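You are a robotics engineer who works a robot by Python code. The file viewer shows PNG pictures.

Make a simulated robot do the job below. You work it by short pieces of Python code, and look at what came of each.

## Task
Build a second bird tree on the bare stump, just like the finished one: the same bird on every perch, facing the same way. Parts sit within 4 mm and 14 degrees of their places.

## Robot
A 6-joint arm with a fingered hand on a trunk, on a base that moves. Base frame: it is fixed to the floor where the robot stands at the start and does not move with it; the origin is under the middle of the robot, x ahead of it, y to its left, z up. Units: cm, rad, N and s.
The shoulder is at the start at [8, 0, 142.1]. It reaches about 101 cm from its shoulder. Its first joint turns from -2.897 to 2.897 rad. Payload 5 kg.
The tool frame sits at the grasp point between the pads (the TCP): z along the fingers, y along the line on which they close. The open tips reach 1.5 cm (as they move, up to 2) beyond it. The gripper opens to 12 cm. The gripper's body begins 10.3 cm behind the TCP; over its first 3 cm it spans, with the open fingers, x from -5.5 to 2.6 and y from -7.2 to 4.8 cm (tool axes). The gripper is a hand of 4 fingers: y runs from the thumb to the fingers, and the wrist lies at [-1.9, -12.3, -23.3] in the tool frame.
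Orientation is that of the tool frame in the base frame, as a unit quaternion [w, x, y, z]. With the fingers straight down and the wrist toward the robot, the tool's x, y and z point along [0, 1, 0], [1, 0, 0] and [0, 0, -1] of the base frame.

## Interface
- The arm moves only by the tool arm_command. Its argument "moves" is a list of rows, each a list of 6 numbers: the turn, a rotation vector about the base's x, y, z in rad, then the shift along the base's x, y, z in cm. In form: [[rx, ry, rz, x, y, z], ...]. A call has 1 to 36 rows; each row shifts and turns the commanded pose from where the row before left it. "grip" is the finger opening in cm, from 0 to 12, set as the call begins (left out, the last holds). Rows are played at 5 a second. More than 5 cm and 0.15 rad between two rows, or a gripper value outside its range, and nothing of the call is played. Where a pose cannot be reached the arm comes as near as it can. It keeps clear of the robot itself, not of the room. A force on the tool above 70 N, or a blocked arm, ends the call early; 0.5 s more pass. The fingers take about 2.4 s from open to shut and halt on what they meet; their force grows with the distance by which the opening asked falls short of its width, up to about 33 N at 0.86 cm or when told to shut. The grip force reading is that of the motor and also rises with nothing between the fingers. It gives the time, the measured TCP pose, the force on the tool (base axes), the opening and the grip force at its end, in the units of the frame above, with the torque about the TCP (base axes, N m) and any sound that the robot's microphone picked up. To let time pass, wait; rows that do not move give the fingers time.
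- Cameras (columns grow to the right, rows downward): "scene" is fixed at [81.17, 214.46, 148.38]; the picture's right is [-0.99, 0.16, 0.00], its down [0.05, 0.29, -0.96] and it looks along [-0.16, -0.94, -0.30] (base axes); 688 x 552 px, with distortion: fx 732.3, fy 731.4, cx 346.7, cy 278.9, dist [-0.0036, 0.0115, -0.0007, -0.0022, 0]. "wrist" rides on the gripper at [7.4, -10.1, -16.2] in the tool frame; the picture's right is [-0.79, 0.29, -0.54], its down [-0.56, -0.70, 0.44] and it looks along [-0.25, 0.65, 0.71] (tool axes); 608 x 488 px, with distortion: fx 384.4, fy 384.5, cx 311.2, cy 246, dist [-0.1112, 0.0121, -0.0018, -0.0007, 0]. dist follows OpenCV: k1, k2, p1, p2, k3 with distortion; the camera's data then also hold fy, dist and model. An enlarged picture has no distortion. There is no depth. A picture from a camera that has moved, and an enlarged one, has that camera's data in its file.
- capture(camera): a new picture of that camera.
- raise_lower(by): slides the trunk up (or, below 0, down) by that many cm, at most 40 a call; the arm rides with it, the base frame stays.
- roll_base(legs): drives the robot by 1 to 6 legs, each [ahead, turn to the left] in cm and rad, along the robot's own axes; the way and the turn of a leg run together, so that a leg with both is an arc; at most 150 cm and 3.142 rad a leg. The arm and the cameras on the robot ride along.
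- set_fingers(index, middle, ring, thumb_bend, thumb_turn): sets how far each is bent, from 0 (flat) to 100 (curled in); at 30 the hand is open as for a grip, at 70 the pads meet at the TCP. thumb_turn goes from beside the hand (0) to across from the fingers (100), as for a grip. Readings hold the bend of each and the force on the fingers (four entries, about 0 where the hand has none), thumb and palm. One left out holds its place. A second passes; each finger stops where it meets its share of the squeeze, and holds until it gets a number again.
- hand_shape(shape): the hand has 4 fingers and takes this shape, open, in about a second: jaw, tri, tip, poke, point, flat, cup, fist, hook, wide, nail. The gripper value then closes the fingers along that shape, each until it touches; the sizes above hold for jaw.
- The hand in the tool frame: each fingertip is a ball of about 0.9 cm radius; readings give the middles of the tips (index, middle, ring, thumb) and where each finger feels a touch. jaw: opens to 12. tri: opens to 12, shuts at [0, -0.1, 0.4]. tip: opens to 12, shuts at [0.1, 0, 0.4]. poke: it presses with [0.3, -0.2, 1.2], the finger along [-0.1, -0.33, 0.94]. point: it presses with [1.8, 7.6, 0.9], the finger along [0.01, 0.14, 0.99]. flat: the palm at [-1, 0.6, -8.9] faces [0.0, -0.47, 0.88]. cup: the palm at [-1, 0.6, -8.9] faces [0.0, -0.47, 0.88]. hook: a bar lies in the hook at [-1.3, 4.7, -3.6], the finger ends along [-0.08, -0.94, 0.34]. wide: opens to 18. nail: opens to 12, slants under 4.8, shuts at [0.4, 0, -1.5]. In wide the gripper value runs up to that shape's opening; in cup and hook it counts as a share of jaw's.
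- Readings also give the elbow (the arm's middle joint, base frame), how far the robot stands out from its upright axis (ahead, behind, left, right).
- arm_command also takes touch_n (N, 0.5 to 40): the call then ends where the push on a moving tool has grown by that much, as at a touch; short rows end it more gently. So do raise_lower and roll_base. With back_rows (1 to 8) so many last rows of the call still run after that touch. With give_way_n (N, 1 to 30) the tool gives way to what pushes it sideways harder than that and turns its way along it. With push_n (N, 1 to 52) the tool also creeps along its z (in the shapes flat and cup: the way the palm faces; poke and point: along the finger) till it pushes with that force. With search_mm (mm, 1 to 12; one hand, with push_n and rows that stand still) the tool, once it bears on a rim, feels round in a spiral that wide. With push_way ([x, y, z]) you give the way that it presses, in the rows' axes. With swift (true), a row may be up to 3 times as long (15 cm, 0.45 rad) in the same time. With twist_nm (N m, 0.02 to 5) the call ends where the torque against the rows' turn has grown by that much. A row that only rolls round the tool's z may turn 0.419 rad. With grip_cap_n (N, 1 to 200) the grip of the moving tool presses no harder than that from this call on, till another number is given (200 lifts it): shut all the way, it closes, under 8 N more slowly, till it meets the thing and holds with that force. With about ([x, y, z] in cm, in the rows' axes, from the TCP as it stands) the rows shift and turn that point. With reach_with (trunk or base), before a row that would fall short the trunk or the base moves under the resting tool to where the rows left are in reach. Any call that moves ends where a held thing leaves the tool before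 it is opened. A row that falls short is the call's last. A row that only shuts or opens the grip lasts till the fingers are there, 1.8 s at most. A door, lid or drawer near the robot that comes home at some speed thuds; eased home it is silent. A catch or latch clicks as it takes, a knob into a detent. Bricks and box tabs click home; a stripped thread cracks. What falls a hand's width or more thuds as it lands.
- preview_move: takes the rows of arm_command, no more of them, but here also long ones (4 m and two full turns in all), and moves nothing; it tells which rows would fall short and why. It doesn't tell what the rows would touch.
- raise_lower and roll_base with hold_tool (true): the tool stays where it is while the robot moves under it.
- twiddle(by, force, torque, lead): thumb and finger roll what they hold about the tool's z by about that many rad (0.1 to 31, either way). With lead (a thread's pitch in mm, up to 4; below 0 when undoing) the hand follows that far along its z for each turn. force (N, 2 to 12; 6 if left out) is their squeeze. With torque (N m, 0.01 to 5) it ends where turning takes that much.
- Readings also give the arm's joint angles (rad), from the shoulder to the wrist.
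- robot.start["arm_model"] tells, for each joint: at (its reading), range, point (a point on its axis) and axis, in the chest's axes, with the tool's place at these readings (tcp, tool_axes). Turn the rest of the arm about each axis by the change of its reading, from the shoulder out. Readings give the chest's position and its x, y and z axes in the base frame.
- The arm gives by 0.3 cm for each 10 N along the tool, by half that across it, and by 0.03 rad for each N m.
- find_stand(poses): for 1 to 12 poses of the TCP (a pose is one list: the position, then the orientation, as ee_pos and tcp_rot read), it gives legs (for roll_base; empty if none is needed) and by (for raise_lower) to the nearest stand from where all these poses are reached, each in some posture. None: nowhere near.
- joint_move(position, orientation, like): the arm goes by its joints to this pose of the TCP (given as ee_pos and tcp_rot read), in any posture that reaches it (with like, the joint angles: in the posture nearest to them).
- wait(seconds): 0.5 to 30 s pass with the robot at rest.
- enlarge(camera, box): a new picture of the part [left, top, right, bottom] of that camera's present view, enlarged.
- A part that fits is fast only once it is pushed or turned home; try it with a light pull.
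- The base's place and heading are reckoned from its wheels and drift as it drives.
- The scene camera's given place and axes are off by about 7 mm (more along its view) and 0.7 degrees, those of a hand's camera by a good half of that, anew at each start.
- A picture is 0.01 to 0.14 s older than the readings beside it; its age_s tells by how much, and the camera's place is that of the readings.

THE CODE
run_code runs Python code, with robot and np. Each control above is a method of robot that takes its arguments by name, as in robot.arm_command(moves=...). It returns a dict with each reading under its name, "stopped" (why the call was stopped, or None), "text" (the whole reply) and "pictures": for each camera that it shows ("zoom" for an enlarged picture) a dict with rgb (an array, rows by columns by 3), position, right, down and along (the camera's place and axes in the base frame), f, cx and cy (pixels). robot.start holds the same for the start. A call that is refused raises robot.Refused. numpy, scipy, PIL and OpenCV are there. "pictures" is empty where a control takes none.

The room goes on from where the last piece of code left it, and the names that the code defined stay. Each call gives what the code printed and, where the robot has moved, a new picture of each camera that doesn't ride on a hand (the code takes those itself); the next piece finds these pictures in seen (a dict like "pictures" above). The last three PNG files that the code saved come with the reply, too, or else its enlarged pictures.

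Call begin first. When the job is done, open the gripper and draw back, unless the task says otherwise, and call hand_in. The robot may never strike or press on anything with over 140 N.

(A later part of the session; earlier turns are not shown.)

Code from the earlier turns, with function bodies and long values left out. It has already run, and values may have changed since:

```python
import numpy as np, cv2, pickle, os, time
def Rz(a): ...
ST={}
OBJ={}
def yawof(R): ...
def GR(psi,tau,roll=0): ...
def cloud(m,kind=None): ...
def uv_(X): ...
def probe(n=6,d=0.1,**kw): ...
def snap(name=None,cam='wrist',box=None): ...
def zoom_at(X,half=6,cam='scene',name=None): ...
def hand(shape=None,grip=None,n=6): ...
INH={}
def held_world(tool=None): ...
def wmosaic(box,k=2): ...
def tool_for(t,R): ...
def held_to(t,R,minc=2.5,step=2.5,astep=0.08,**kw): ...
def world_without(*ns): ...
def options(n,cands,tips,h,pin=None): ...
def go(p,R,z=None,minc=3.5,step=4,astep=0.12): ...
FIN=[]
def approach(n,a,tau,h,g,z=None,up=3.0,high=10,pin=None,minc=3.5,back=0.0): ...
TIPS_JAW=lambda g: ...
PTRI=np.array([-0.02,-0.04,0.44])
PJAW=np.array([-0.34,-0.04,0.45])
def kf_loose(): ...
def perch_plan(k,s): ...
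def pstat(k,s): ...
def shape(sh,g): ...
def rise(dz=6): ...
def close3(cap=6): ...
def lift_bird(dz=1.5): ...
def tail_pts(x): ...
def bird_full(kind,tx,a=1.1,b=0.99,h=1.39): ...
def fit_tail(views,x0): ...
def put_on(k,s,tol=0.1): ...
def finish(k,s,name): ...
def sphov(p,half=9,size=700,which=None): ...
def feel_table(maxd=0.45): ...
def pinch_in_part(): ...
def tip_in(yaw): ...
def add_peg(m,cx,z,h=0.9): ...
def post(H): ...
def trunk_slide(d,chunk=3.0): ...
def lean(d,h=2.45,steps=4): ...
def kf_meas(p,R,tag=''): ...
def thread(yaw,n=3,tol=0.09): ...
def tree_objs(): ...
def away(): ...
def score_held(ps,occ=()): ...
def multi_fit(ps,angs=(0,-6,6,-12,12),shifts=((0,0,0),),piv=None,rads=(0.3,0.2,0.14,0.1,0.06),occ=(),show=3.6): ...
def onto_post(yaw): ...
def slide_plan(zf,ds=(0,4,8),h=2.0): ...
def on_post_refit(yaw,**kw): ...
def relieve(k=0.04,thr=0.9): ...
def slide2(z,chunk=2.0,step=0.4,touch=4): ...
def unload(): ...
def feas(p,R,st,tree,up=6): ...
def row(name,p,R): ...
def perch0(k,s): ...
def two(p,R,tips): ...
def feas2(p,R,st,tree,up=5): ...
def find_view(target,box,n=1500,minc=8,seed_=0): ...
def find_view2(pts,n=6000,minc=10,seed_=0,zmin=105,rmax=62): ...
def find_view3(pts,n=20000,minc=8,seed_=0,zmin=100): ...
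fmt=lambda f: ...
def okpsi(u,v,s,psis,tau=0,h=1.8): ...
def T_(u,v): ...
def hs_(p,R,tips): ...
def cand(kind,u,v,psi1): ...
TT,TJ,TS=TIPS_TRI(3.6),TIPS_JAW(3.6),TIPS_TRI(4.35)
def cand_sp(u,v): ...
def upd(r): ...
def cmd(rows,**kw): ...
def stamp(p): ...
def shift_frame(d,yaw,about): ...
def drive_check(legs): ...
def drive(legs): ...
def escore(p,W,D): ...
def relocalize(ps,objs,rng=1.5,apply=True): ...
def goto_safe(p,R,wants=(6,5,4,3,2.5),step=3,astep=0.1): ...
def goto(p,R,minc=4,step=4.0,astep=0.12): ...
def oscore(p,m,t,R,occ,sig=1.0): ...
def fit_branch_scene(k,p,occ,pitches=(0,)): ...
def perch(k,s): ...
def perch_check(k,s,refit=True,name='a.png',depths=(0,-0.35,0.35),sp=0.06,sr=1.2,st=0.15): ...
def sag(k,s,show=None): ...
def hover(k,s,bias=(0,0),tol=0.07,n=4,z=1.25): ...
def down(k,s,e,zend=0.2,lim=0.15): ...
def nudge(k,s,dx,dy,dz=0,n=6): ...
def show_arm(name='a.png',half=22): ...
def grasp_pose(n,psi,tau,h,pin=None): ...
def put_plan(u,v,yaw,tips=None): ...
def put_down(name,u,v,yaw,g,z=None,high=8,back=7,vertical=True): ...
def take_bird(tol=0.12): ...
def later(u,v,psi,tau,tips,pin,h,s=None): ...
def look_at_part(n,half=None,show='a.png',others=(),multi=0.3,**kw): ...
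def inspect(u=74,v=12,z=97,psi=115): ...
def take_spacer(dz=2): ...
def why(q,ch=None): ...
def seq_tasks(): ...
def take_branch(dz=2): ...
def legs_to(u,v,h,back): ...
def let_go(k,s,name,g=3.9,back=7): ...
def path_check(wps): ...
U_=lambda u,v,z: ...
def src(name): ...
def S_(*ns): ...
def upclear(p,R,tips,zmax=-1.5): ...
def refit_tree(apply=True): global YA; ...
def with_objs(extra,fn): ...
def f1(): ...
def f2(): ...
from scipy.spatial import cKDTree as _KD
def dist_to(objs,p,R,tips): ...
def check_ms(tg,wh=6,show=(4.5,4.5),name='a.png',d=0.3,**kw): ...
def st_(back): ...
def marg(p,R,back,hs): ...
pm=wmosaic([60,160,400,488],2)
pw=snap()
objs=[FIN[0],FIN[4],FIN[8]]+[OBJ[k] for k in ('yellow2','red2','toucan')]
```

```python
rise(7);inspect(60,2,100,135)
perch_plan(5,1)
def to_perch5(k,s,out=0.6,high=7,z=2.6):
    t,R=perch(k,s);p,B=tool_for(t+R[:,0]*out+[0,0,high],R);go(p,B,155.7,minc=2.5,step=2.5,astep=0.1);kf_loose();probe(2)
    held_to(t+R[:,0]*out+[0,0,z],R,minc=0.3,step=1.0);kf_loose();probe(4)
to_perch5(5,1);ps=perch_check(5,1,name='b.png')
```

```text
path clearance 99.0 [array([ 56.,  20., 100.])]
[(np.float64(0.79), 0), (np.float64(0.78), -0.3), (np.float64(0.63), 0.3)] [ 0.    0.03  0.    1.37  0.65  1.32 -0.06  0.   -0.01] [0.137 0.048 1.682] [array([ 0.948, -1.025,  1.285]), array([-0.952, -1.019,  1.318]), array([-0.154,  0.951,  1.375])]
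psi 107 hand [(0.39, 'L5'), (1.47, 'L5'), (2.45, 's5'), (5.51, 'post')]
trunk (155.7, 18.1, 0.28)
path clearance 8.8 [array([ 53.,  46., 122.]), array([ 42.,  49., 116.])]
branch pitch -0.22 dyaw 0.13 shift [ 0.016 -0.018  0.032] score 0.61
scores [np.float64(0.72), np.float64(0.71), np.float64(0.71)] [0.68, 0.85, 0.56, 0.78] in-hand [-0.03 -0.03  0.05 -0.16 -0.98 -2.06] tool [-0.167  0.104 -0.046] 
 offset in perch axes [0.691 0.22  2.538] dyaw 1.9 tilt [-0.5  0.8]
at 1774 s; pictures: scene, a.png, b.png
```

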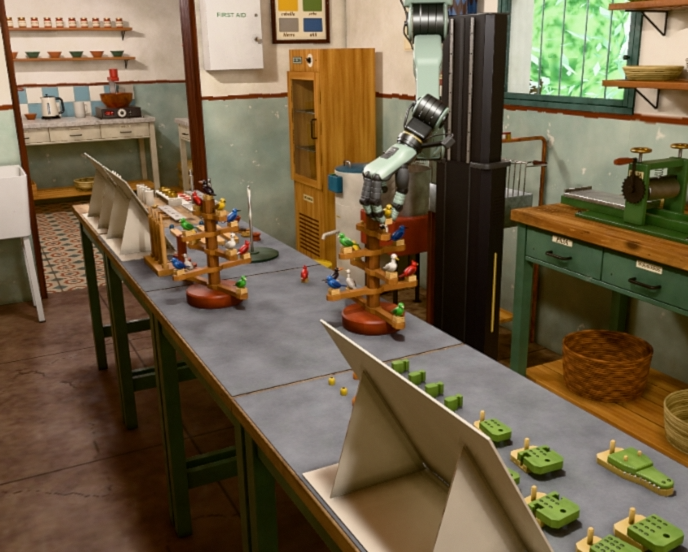

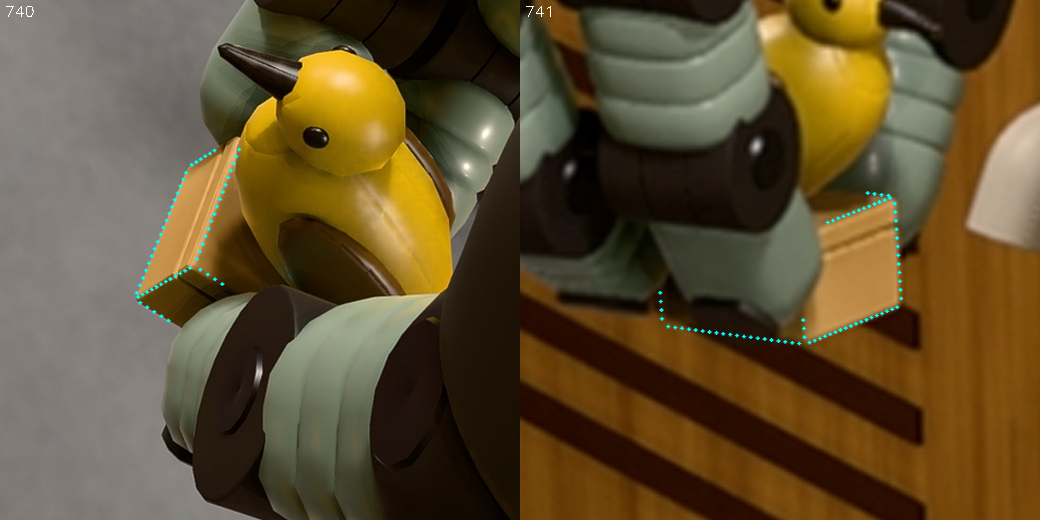

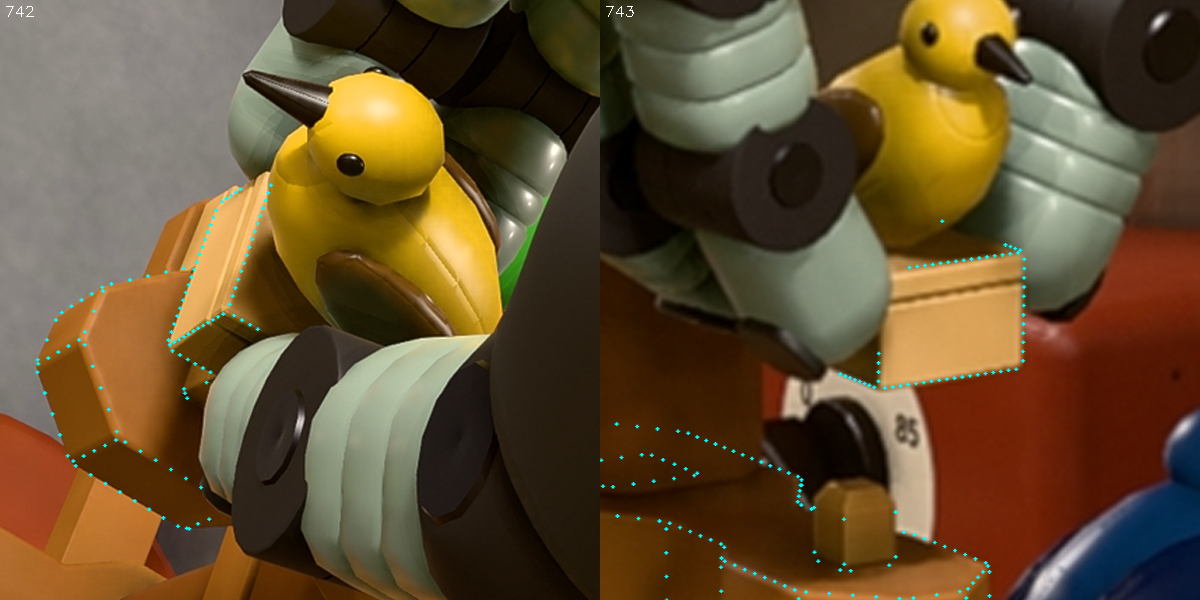

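```python
e=hover(5,1,(0.3,0),n=1,z=1.4);print(e,ST['contact_force'])
e=hover(5,1,(0.05,0));print(e,ST['contact_force'])
```

```text
scores [np.float64(0.73)] [0.75, 0.9, 0.51, 0.76] in-hand [-0.01  0.    0.03  0.29 -0.67 -0.07] tool [-0.007  0.02   0.075] 
 offset in perch axes [0.298 0.004 1.449] dyaw -0.1 tilt [0.1 0.7]
[-0.002  0.004  0.049] [-0.2, 0.2, 0.1]
scores [np.float64(0.73)] [0.73, 0.85, 0.58, 0.79] in-hand [-0.01  0.01  0.03  0.16 -0.17 -0.05] tool [0.061 0.08  0.029] 
 offset in perch axes [ 0.091 -0.088  1.25 ] dyaw -0.0 tilt [0.1 0.2]
[ 0.041 -0.088 -0.   ] [0.5, 0.1, 0.0]
at 1776 s; pictures: scene, b.png
```

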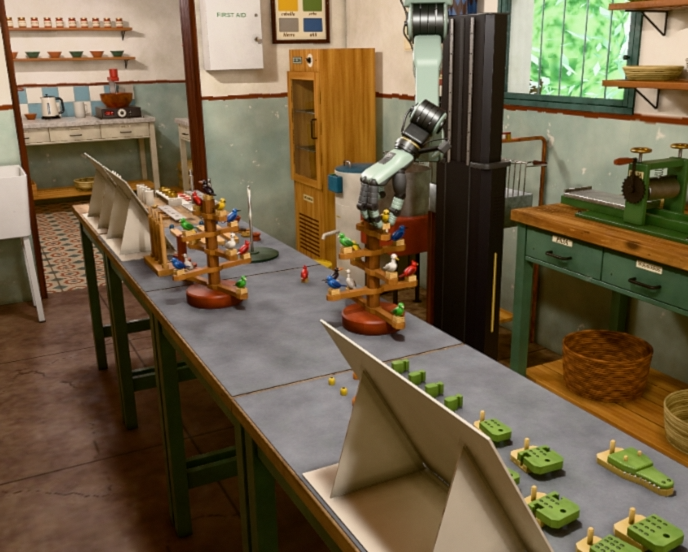

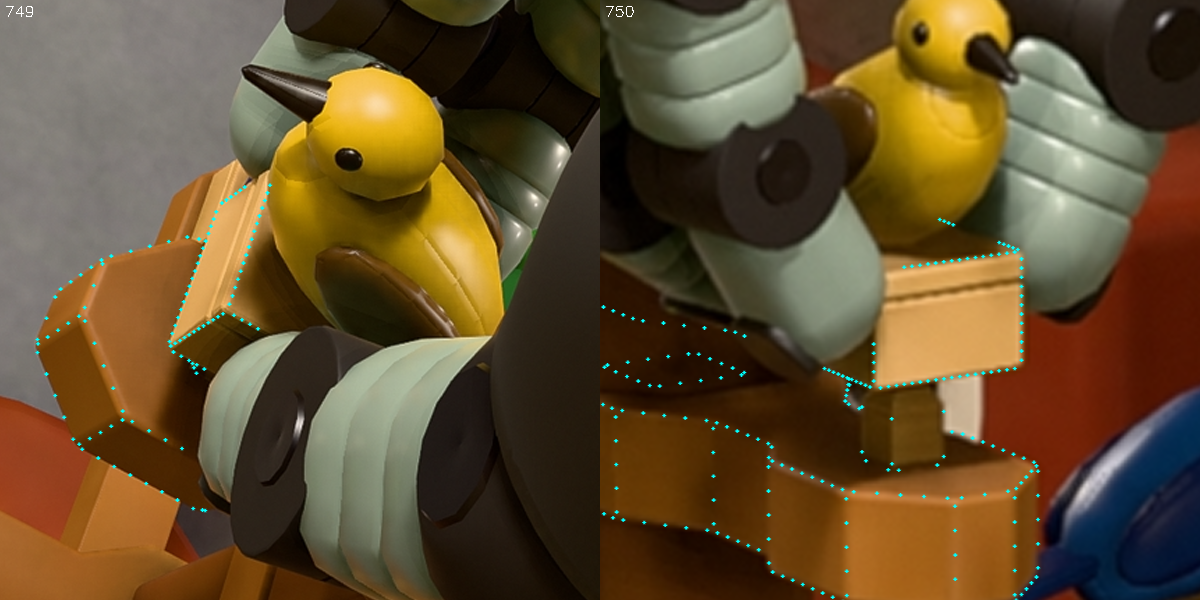

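```python
print(down(5,1,e,lim=0.1))
```

```text
z 0.88 F perch [ 0.2  0.2 -0.3] sag (0.0, -0.02, 0.6) [2.5, 2.1, 4.5]
z 0.71 F perch [-0. -0.  0.] sag (0.02, 0.11, 0.61) [2.2, 2.4, 4.6]
z 0.54 F perch [ 0.  -0.1  0.1] sag (0.01, 0.13, 0.58) [2.3, 2.5, 4.6]
z 0.37 F perch [-0.  -0.2 -0.2] sag (0.01, -0.2, 0.58) [2.2, 2.5, 4.7]
z 0.20 F perch [-0.1  0.2 -0.1] sag (0.01, 0.05, 0.55) [1.7, 1.8, 3.5]
True
at 1783 s; pictures: scene, a.png
```

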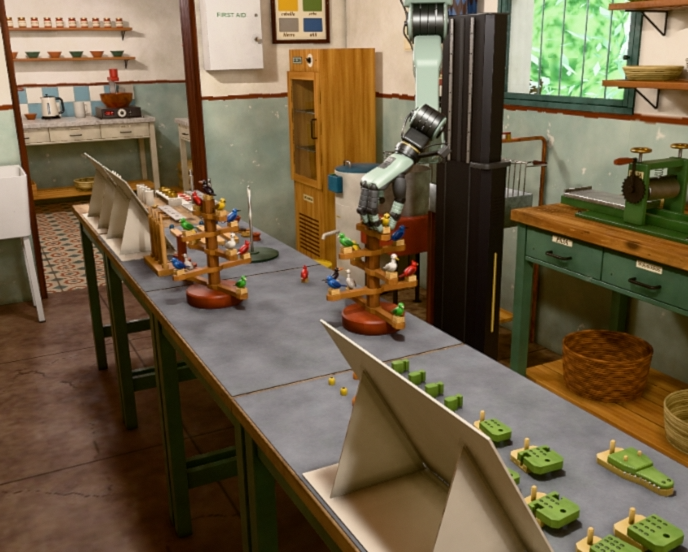

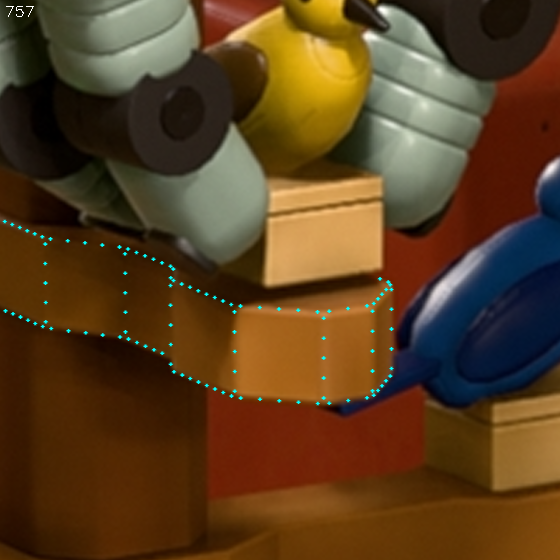

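```python
nudge(5,1,0,0,-0.1);let_go(5,1,'b5+',g=3.8)
```

```text
z 0.10 F perch [-0.   0.  -0.2] sag (0.01, 0.05, 0.54)
hand tri 3.75 [58.0, 58.0, 95.0, 58.0, 100.0] [[1.07, 2.71, 0.46], [-1.11, 2.76, 0.46], [-3.23, -0.8, -6.59], [-0.1, -2.95, 0.35]]
t 1789.2 pos [42.855, 48.664, 116.45] F [1.2, -0.41, 0.7] T [0.0, 0.02, 0.03] open 3.77 gf 0.1 ff [0.0, 0.0, 0.1, 0.0, 0.0, 0.0] stop None
branch pitch -0.13 dyaw 0.47 shift [-0.014 -0.016  0.043] score 0.64
b5+ scores [0.65, 0.71, 0.61, 0.52, 0.62, 0.71, 0.54, 0.71, 0.62] [0.67, 0.75] moved [0.009 0.032 0.055] 3.5 tool [-0.065  0.052  0.257]
seated at [ 0.028 -0.018  0.055] dyaw 3.0
at 1789 s; pictures: scene, a.png
```

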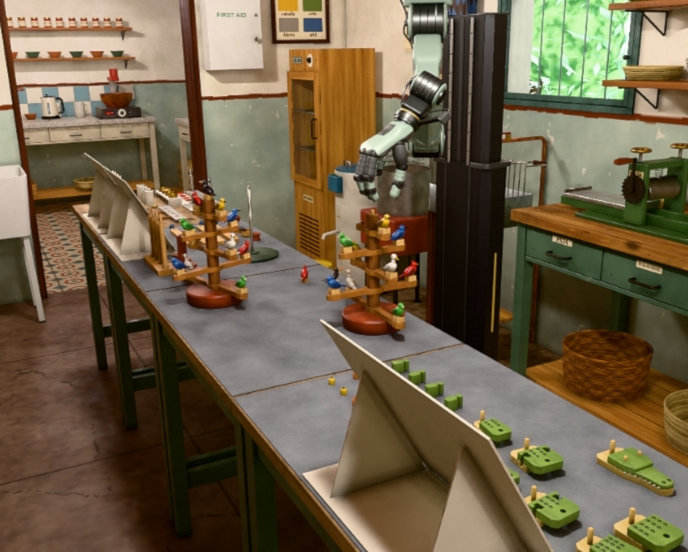

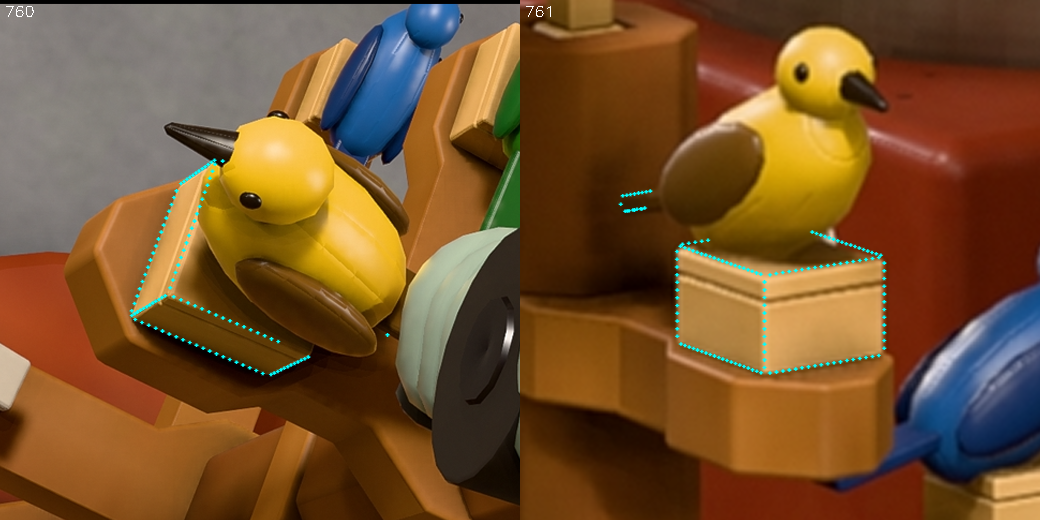

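```python
rise(3);shape('jaw',3.6)
ps=approach('red2',180,0,1.42,3.6,z=155.7,up=5.5,high=10,pin=PJAW);print(OBJ['red2'][1],yawof(OBJ['red2'][2]),ST['joint angles'],why(ST['joint angles']))
```

```text
hand jaw 3.56 [58.0, 58.0, 58.0, 57.0, 100.0] [[0.77, 2.74, 0.54], [-1.43, 2.72, 0.5], [-3.55, 2.84, 0.03], [-0.03, -2.84, 0.31]]
path clearance 6.3 [array([ 58.,  38., 118.]), array([57.,  4., 94.])]
way down (5.960150577285708, 'table')
red2 scores [0.72, 0.72, 0.72, 0.52, 0.72, 0.71, 0.51, 0.72, 0.69] [0.62, 0.82] moved [-0.055  0.023  0.003] -0.8 tool [-0.061 -0.017  0.006]
[56.944  3.65  81.871] -103.32493513703697 [-0.058, -0.115, 0.0, 1.721, -0.456, -1.129, 0.815] [('hand', 88, 6.1, array([ 52., -12.,  90.]), array([49., -7., 86.])), ('arm', 22, 21.1, array([ 44.,  -9., 112.]), array([48., -7., 87.]))]
at 1804 s; pictures: scene, a.png
```

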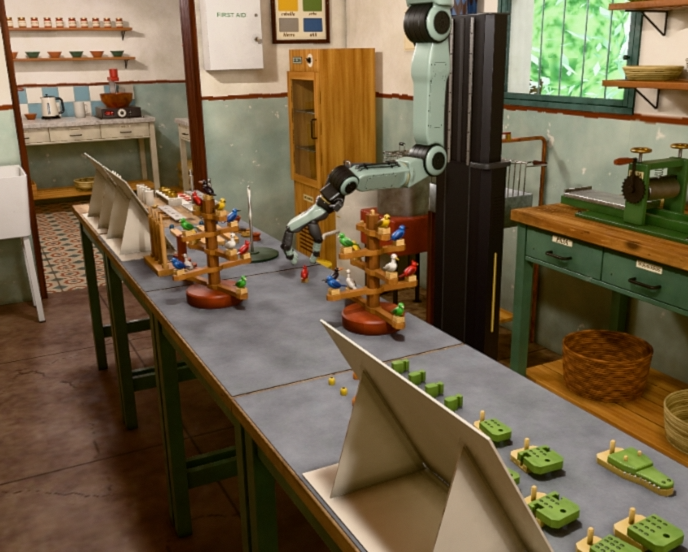

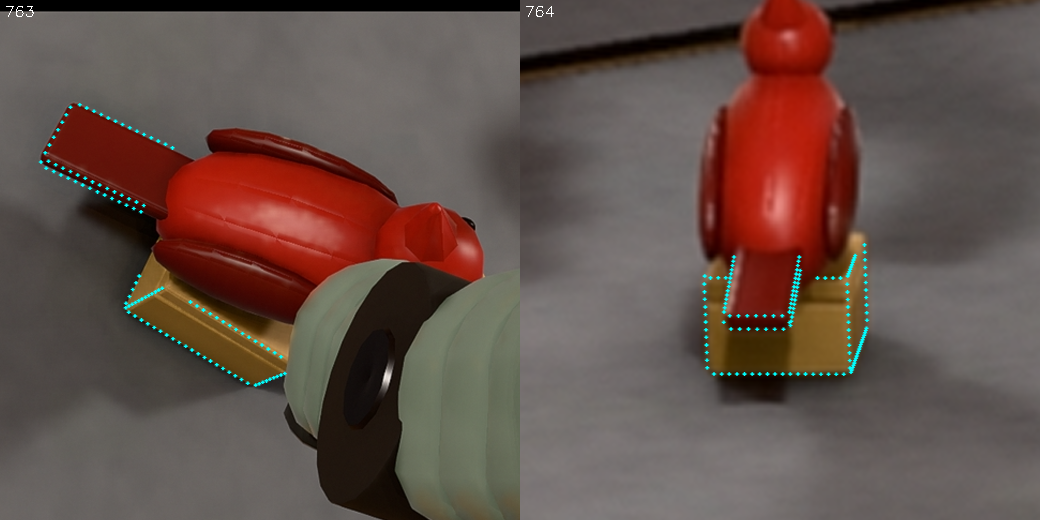

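```python
print(take_bird())
```

```text
hand clearance (3.37, 'toucan', array([ 0.1, -4.1, -1.8]))
t 1807.3 pos [56.879, 4.141, 83.74] F [0.6, -0.31, 0.3] T [0.04, -0.01, 0.0] open 3.51 gf 0.1 ff [0.0, 0.1, 0.0, 0.1, 0.0, 0.0] stop None
red2 scores [0.69, 0.55, 0.65, 0.64, 0.52, 0.67, 0.64, 0.57, 0.67] [0.56, 0.82] moved [-0.005 -0.008 -0.004] 0.1 tool [-0.096  0.092  0.041]
grasp error (tool axes) [ 0.082 -0.123 -0.042] z 0.04
red2 scores [0.68, 0.67, 0.63, 0.55, 0.56, 0.64, 0.55, 0.56, 0.59] [0.57, 0.79] moved [-0.001 -0.003 -0.003] -0.1 tool [-0.021  0.006  0.099]
grasp error (tool axes) [ 0.019 -0.047 -0.109] z 0.11
[0.0, 0.0, 0.1, 0.0, 0.0, 0.0]
t 1811.7 pos [57.047, 3.939, 83.76] F [0.29, -0.6, 1.0] T [-0.02, -0.01, 0.0] open 1.35 gf 5.5 ff [3.6, 2.2, 0.1, 0.2, 5.5, 0.0] stop None
[[0.76, 1.4, 0.41], [-1.6, 1.52, 0.51], [-3.46, 0.92, -0.02], [-0.11, -2.13, 0.33]] [[0.77, 0.75, 0.48], [-1.35, 0.79, 0.46], None, [0.18, -1.32, 0.41]]
y from touch -0.28 model 0.01
t 1813.2 pos [56.997, 3.93, 85.14] F [-0.1, -0.3, 0.5] T [0.01, 0.03, 0.02] open 1.36 gf 6.0 ff [3.6, 2.2, 0.0, 0.1, 5.6, 0.0] stop None
[[0.76, 1.4, 0.41], [-1.39, 1.48, 0.55], [-3.46, 0.92, -0.02], [-0.02, -2.08, 0.38]] [[0.81, 0.7, 0.44], [-1.29, 0.84, 0.59], None, [0.18, -1.3, 0.4]]
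   fit [(769, 75, 78, 0.79), (770, 123, 125, 0.6)]
held: change [-0.02   0.01   0.056  2.299 -0.03  -1.17 ] scene shift [-0.036  0.019 -0.051] | in tool [-0.381 -0.22   2.034] | world [56.71   3.666 83.302] yaw -102.18 tilt [ 2.272 -0.484]
[array([-1.173,  0.879,  1.631]), array([0.929, 0.985, 1.484]), array([-0.581, -1.133,  1.591])]
True
at 1813 s; pictures: scene, b.png, a.png
```

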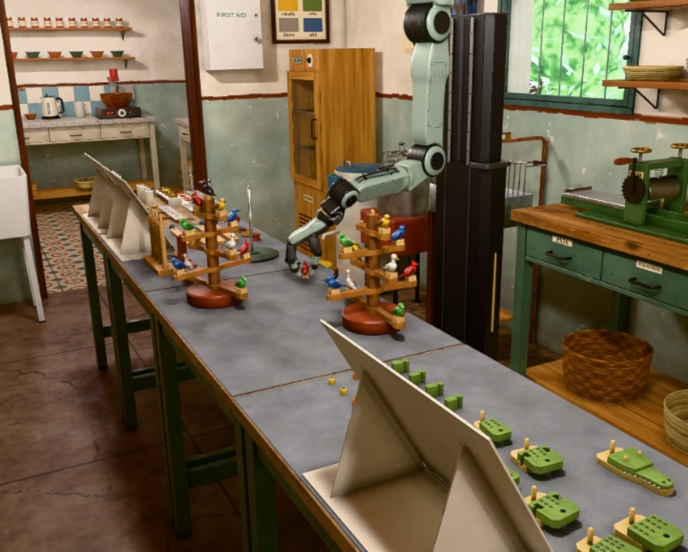

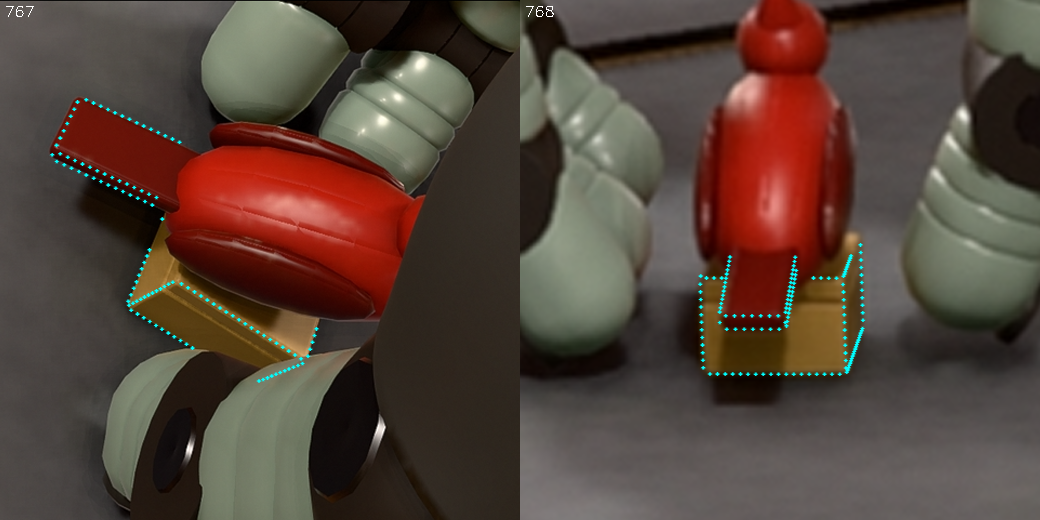

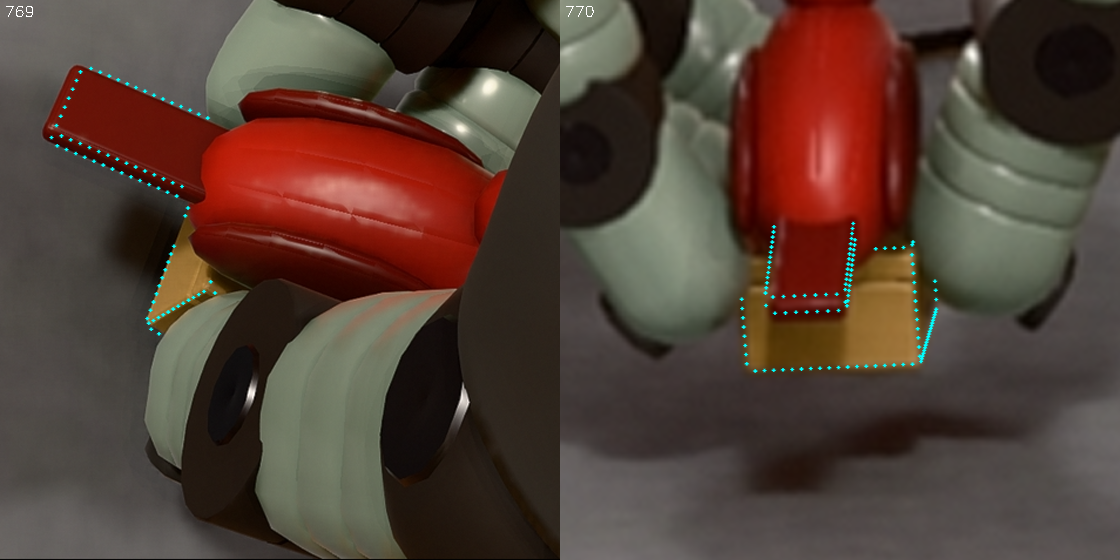

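```python
rise(7);inspect(60,2,100,135)
t,R=held_world();ps=[zoom_at(t+[0,0,1],4,'wrist'),zoom_at(t,10)]
multi_fit(ps,angs=(0,3,-3),shifts=((0,0,0),(0.1,0,0),(0.05,-0.05,-0.12)),rads=(0.2,0.14,0.1,0.06),occ=list(OBJ.values()),show=3.6);print(ST['finger forces'],INH['t'])
```

```text
path clearance 8.1 [array([ 56.,  20., 100.])]
[(np.float64(0.75), -0.3), (np.float64(0.7), 0), (np.float64(0.54), 0.3)] [-0.02  0.07  0.07 -1.07 -1.24  0.07 -0.   -0.01  0.02] [-0.424 -0.133  2.106] [array([-1.093,  0.777,  1.678]), array([0.93 , 0.912, 1.656]), array([-0.464, -1.207,  1.782])]
[(np.float64(0.69), 3, (0.05, -0.05, -0.12)), (np.float64(0.63), 3, (0.1, 0, 0)), (np.float64(0.62), 0, (0.05, -0.05, -0.12)), (np.float64(0.62), 3, (0, 0, 0)), (np.float64(0.61), -3, (0.05, -0.05, -0.12)), (np.float64(0.56), -3, (0.1, 0, 0)), (np.float64(0.55), -3, (0, 0, 0)), (np.float64(0.53), 0, (0.1, 0, 0)), (np.float64(0.53), 0, (0, 0, 0))]
world [56.508 20.075 97.964] yaw -43.5 tilt [-0.663  2.237] eff tau 1.8 [array([-0.965,  0.898,  1.44 ]), array([1.059, 1.01 , 1.398]), array([-0.358, -1.093,  1.538])]
[4.1, 1.8, 0.0, 0.1, 5.7, 0.0] [-0.316 -0.238  1.859]
at 1820 s; pictures: scene, a.png
```

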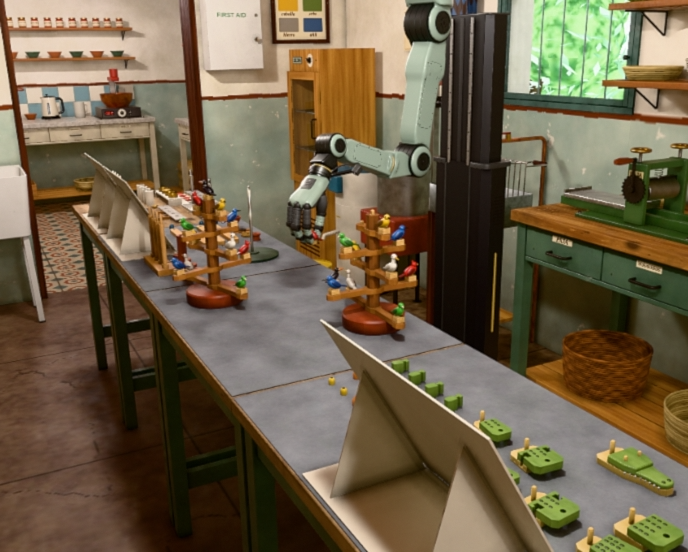

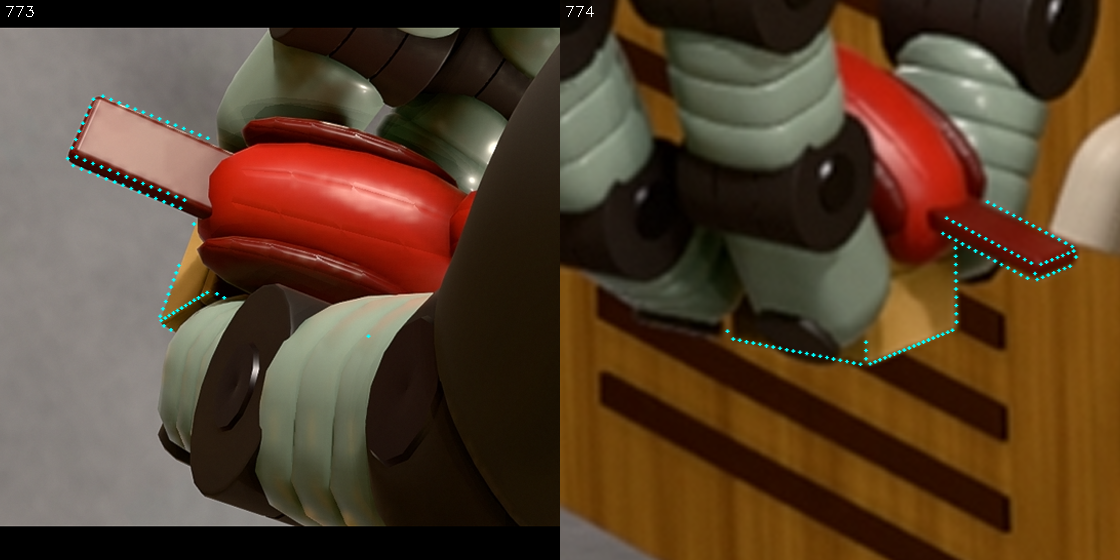

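```python
perch_plan(5,-1)
to_perch5(5,-1);ps=perch_check(5,-1,name='b.png')
```

```text
psi 106 hand [(0.45, 'L5'), (1.66, 'L5'), (2.73, 's5'), (5.64, 's5')]
trunk (155.7, 19.7, 0.22)
path clearance 8.3 [array([ 54.,  33., 115.]), array([ 46.,  38., 116.])]
branch pitch 0.22 dyaw -0.06 shift [-0.003 -0.003  0.005] score 0.65
scores [np.float64(0.62), np.float64(0.59), np.float64(0.44)] [0.53, 0.8, 0.47, 0.66] in-hand [-0.01 -0.02 -0.03  0.28 -0.44  0.  ] tool [-0.161  0.109  0.086] 
 offset in perch axes [ 0.54  -0.102  2.85 ] dyaw 0.3 tilt [0.2 0.5]
at 1829 s; pictures: scene, b.png
```

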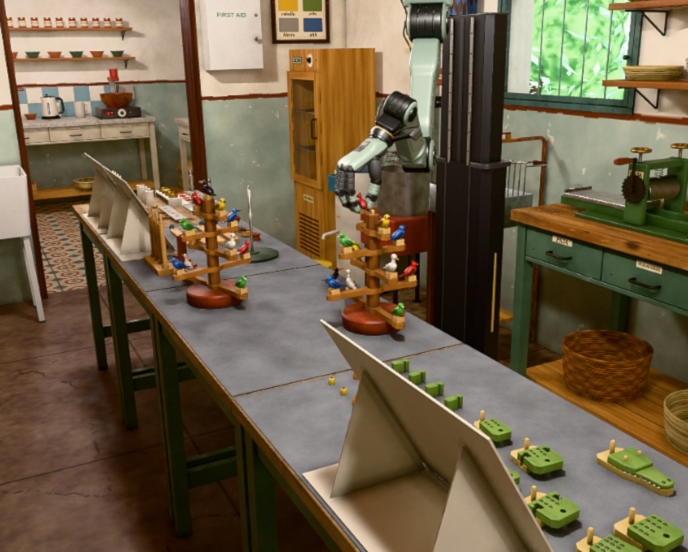

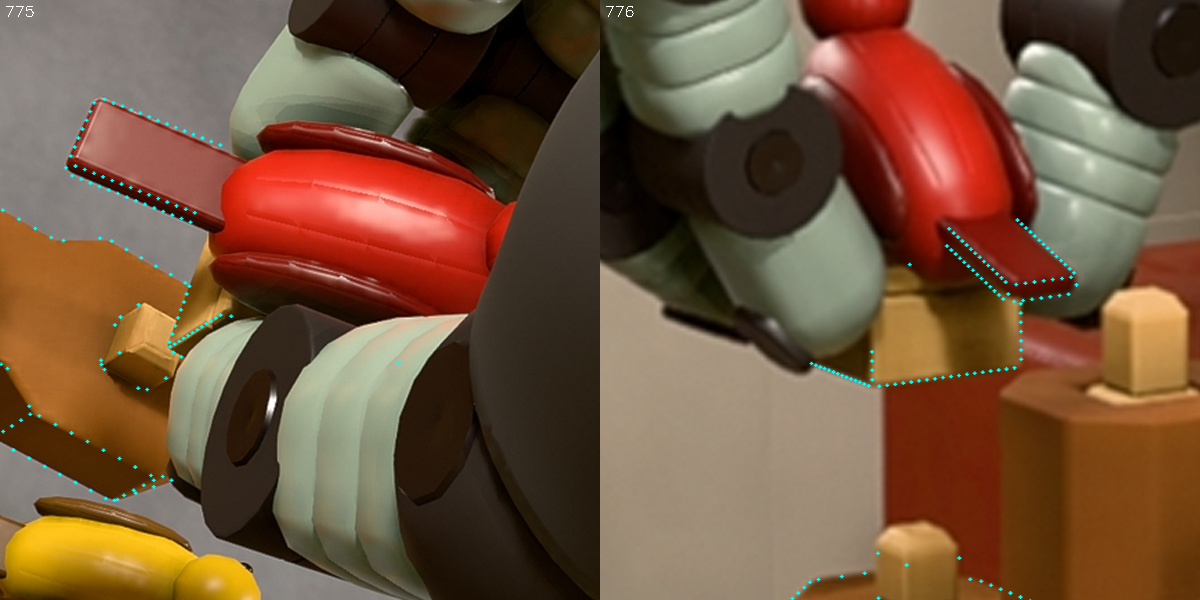

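```python
e=hover(5,-1,(0.3,0),n=1,z=1.5);print(e,ST['contact_force'])
e=hover(5,-1,(0.05,0));print(e,ST['contact_force'])
```

```text
scores [np.float64(0.6)] [0.69, 0.68, 0.36, 0.66] in-hand [0.03 0.01 0.04 0.81 0.79 0.27] tool [ 0.019 -0.007 -0.118] 
 offset in perch axes [0.269 0.014 1.335] dyaw -0.3 tilt [ 1.  -0.5]
[-0.031  0.014 -0.165] [-0.1, 0.0, -1.1]
scores [np.float64(0.6)] [0.71, 0.69, 0.37, 0.63] in-hand [ 0.   -0.01 -0.    0.32  0.18  0.08] tool [0.006 0.019 0.055] 
 offset in perch axes [ 0.029 -0.005  1.307] dyaw -0.1 tilt [ 0.4 -0.1]
[-0.021 -0.005  0.057] [0.1, 0.2, 0.4]
at 1830 s; pictures: scene, b.png
```

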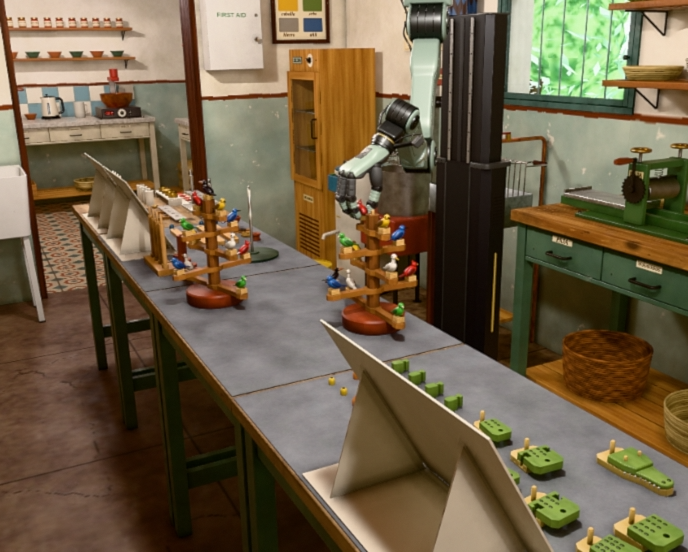

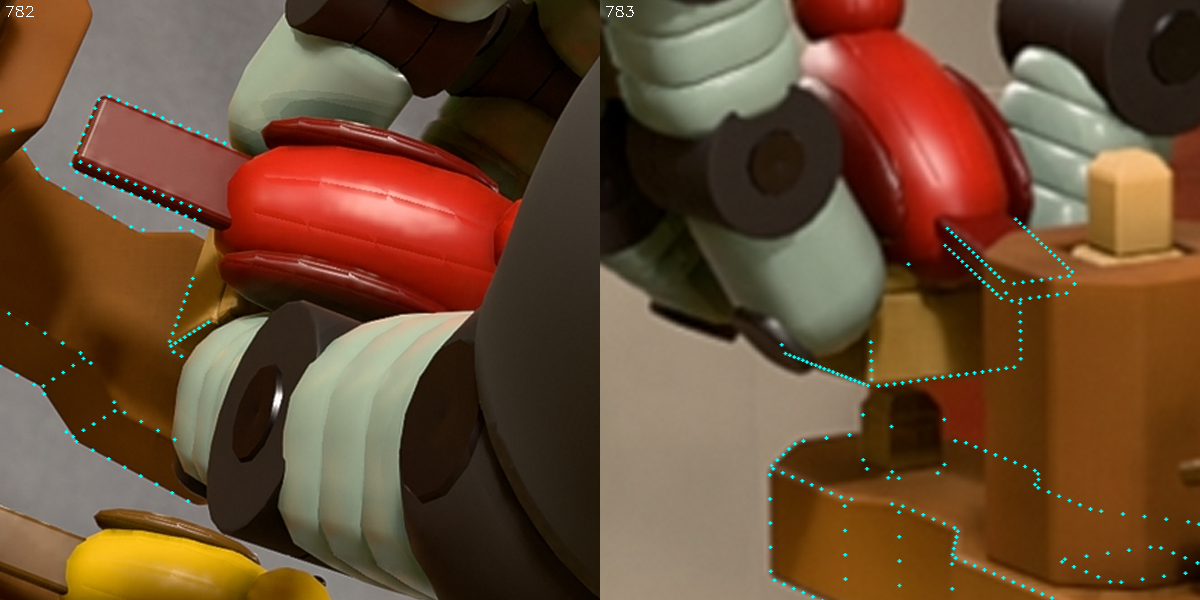

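```python
print(down(5,-1,e,lim=0.1))
```

```text
z 0.88 F perch [-0.1  0.2  0. ] sag (0.0, 0.04, 0.62) [4.0, 1.9, 5.9]
z 0.71 F perch [ 0.3 -0.   0. ] sag (0.01, 0.12, 0.62) [4.0, 1.9, 6.0]
z 0.54 F perch [ 0.4 -0.1  0. ] sag (0.01, 0.12, 0.61) [4.0, 1.9, 6.1]
z 0.37 F perch [ 0.1  0.  -0.1] sag (0.0, 0.15, 0.61) [4.0, 2.1, 6.2]
z 0.20 F perch [ 0.4  0.1 -0.1] sag (0.0, 0.11, 0.61) [4.2, 2.3, 6.4]
True
at 1838 s; pictures: scene, a.png
```

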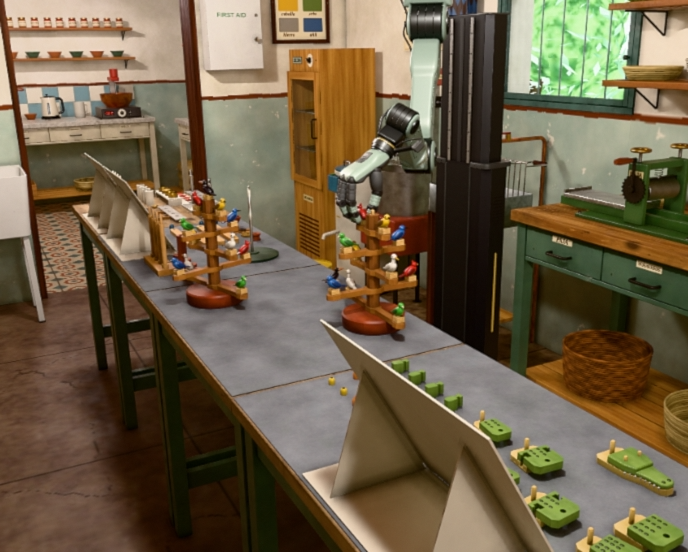

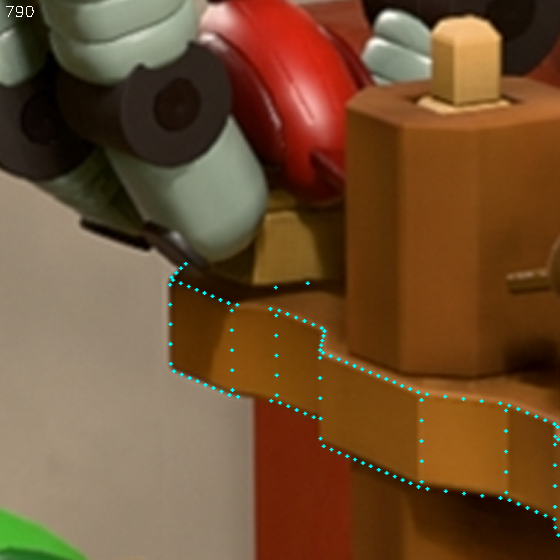

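```python
nudge(5,-1,0,0,-0.1);let_go(5,-1,'b5-',g=3.9)
```

```text
z 0.09 F perch [ 0.  -0.1  0.2] sag (0.02, 0.1, 0.61)
hand jaw 3.62 [57.0, 57.0, 57.0, 57.0, 100.0] [[0.81, 2.84, 0.45], [-1.4, 2.92, 0.53], [-3.53, 2.86, 0.01], [0.03, -2.96, 0.36]]
t 1844.2 pos [46.096, 38.386, 116.42] F [-0.2, 0.2, -0.2] T [0.03, -0.0, 0.02] open 3.62 gf 0.0 ff [0.0, 0.0, 0.0, 0.0, 0.0, 0.1] stop None
branch pitch -0.34 dyaw -0.02 shift [-0.    -0.005  0.01 ] score 0.65
b5- scores [0.74] [0.71, 0.77] moved [0.003 0.034 0.032] 2.0 tool [ 0.056  0.079 -0.026]
seated at [-0.031  0.013  0.032] dyaw 2.0
at 1844 s; pictures: scene, a.png
```

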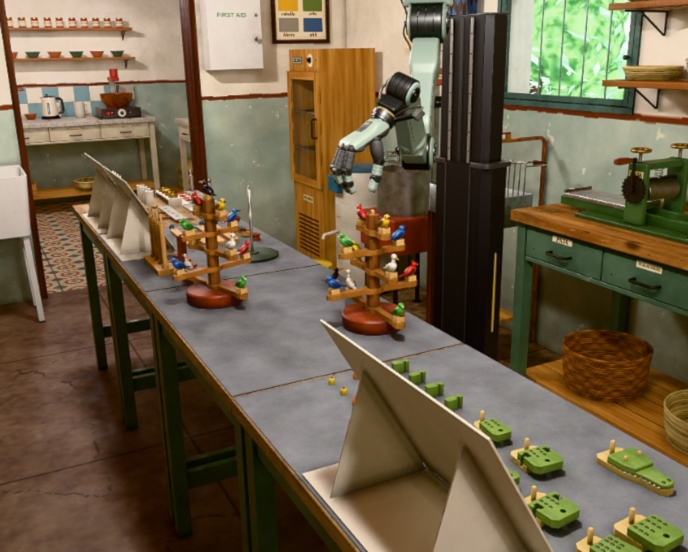

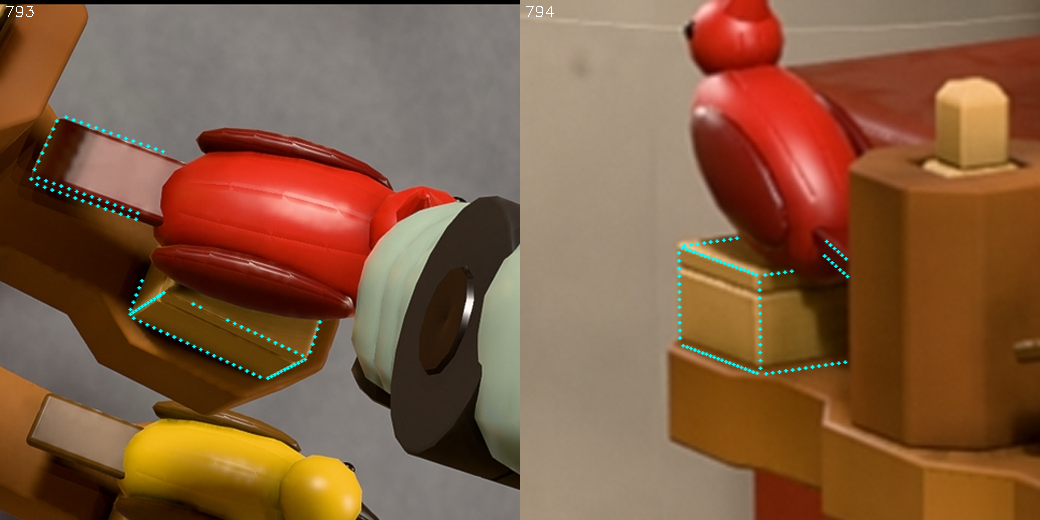

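```python
rise(2)
t,Rp=perch(6,1);R2=GR(yawof(Rp)+180,0);p2=t+[0,0,1.42]-R2@PJAW
tj_closed=[[0.72,1.46,0.41],[-1.37,1.51,0.56],[-3.54,0.98,-0.02],[0.01,-1.98,0.32]]
print([dist_to([OBJ[k]],p2,R2,tp) for k in ('b5-','b5+') for tp in (tj_closed,TIPS_JAW(3.9))])
X=cloud(OBJ['toucan'][0])@Rp.T+t;print([_KD(cloud(OBJ[q][0])@OBJ[q][2].T+OBJ[q][1]).query(X)[0].min().round(2) for q in ('b5-','b5+')])
hand(grip=3.6,n=4)
goto(Rz(18)@np.array([56,-4,103]),GR(80,0),minc=4)
ps=approach('toucan',180,0,1.42,3.6,z=155.7,up=5.2,high=7.5,pin=PJAW,minc=2.8);print(OBJ['toucan'][1],yawof(OBJ['toucan'][2]),ST['joint angles'],why(ST['joint angles']))
```

```text
[(1.77, array([-3.5,  1. , -0. ])), (2.67, array([-3.6,  2.9,  0. ])), (2.82, array([0.7, 1.5, 0.4])), (3.23, array([0.8, 2.8, 0.5]))]
[np.float64(2.25), np.float64(1.93)]
hand jaw 3.54 [58.0, 57.0, 58.0, 58.0, 100.0] [[0.77, 2.72, 0.47], [-1.45, 2.82, 0.47], [-3.42, 2.76, -0.06], [0.07, -2.86, 0.42]]
path clearance 5.5 [array([ 55.,  31., 120.]), array([ 54.,  14., 103.])]
path clearance 99.0 [array([49.,  9., 91.])]
way down (5.6688011001874, 'table')
toucan scores [0.62, 0.62, 0.62, 0.62, 0.52, 0.62, 0.62, 0.53, 0.62] [0.74, 0.5] moved [-0.006 -0.05  -0.001] 0.5 tool [ 0.022  0.019 -0.022]
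[48.681  8.52  81.872] -149.3832882827161 [-0.414, 0.037, 0.0, 1.552, -0.623, -1.785, 1.827] [('hand', 125, 8.5, array([ 55.,   7., 107.]), array([ 55.,  16., 101.])), ('arm', 22, 13.1, array([ 45.,   5., 112.]), array([ 55.,  20., 111.]))]
at 1854 s; pictures: scene, a.png
```

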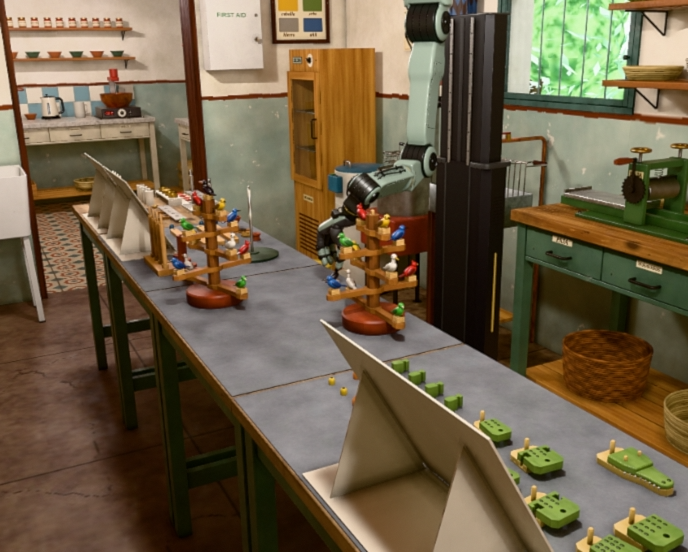

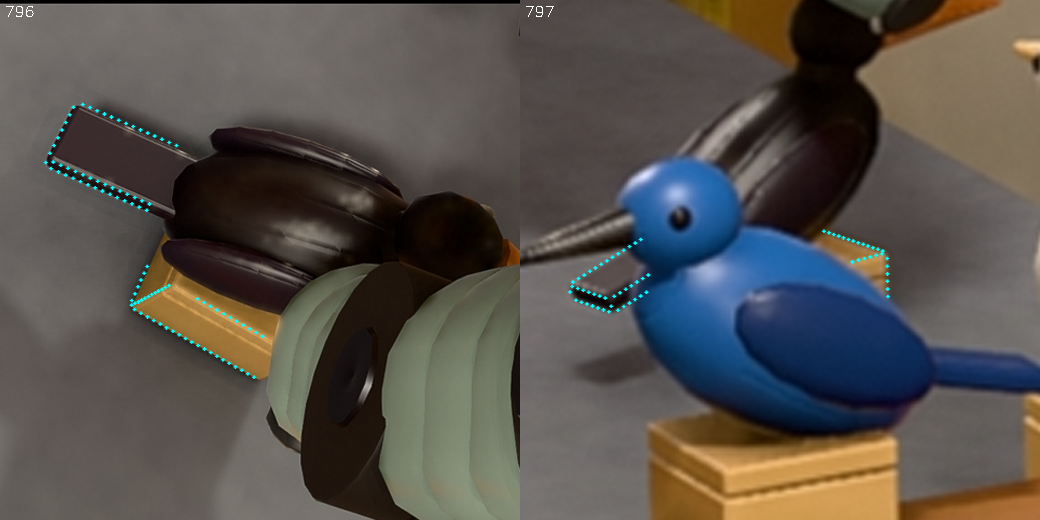

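```python
print(take_bird())
```

```text
hand clearance (6.72, 'b3-', array([  8.2, -12. , -18.5]))
t 1857.5 pos [49.089, 8.788, 83.81] F [0.0, 0.2, -0.1] T [0.0, 0.01, -0.02] open 3.53 gf 0.1 ff [0.0, 0.1, 0.0, 0.1, 0.0, 0.1] stop None
toucan scores [0.49, 0.37, 0.5, 0.36, 0.44, 0.39, 0.36, 0.44, 0.44] [0.53, 0.46] moved [-0.004 -0.008  0.003] 0.2 tool [ 0.024  0.065 -0.02 ]
grasp error (tool axes) [ 0.065 -0.051  0.022] z -0.02
[0.0, 0.1, 0.0, 0.1, 0.0, 0.1]
t 1861.6 pos [49.079, 8.779, 83.8] F [0.29, -0.9, -0.2] T [-0.0, -0.03, 0.02] open 1.35 gf 5.9 ff [3.8, 2.6, 0.0, 0.1, 6.4, 0.0] stop None
[[0.66, 1.63, 0.51], [-1.47, 1.6, 0.47], [-3.53, 0.93, -0.01], [0.06, -1.92, 0.39]] [[0.8, 0.94, 0.53], [-1.51, 0.79, 0.5], None, [-0.08, -1.14, 0.46]]
y from touch -0.14 model 0.01
t 1862.9 pos [48.939, 8.81, 85.27] F [0.4, 0.5, -0.3] T [0.0, 0.01, 0.02] open 1.28 gf 6.5 ff [3.6, 2.7, 0.0, 0.0, 6.4, 0.1] stop None
[[0.75, 1.63, 0.52], [-1.47, 1.6, 0.47], [-3.53, 0.93, -0.01], [0.06, -1.92, 0.39]] [[0.61, 0.85, 0.52], [-1.35, 0.81, 0.52], None, [0.07, -1.13, 0.41]]
   fit [(800, 57, 67, 0.83), (801, 52, 61, 0.7)]
held: change [-0.021  0.027 -0.067 -2.426 -1.559  0.613] scene shift [-0.018  0.002  0.004] | in tool [-0.455 -0.023  1.779] | world [48.614  8.523 83.442] yaw -149.84 tilt [0.122 2.845]
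[array([-1.036,  0.92 ,  1.25 ]), array([0.924, 0.892, 1.197]), array([-0.478, -1.05 ,  1.43 ])]
True
at 1863 s; pictures: scene, b.png, a.png
```

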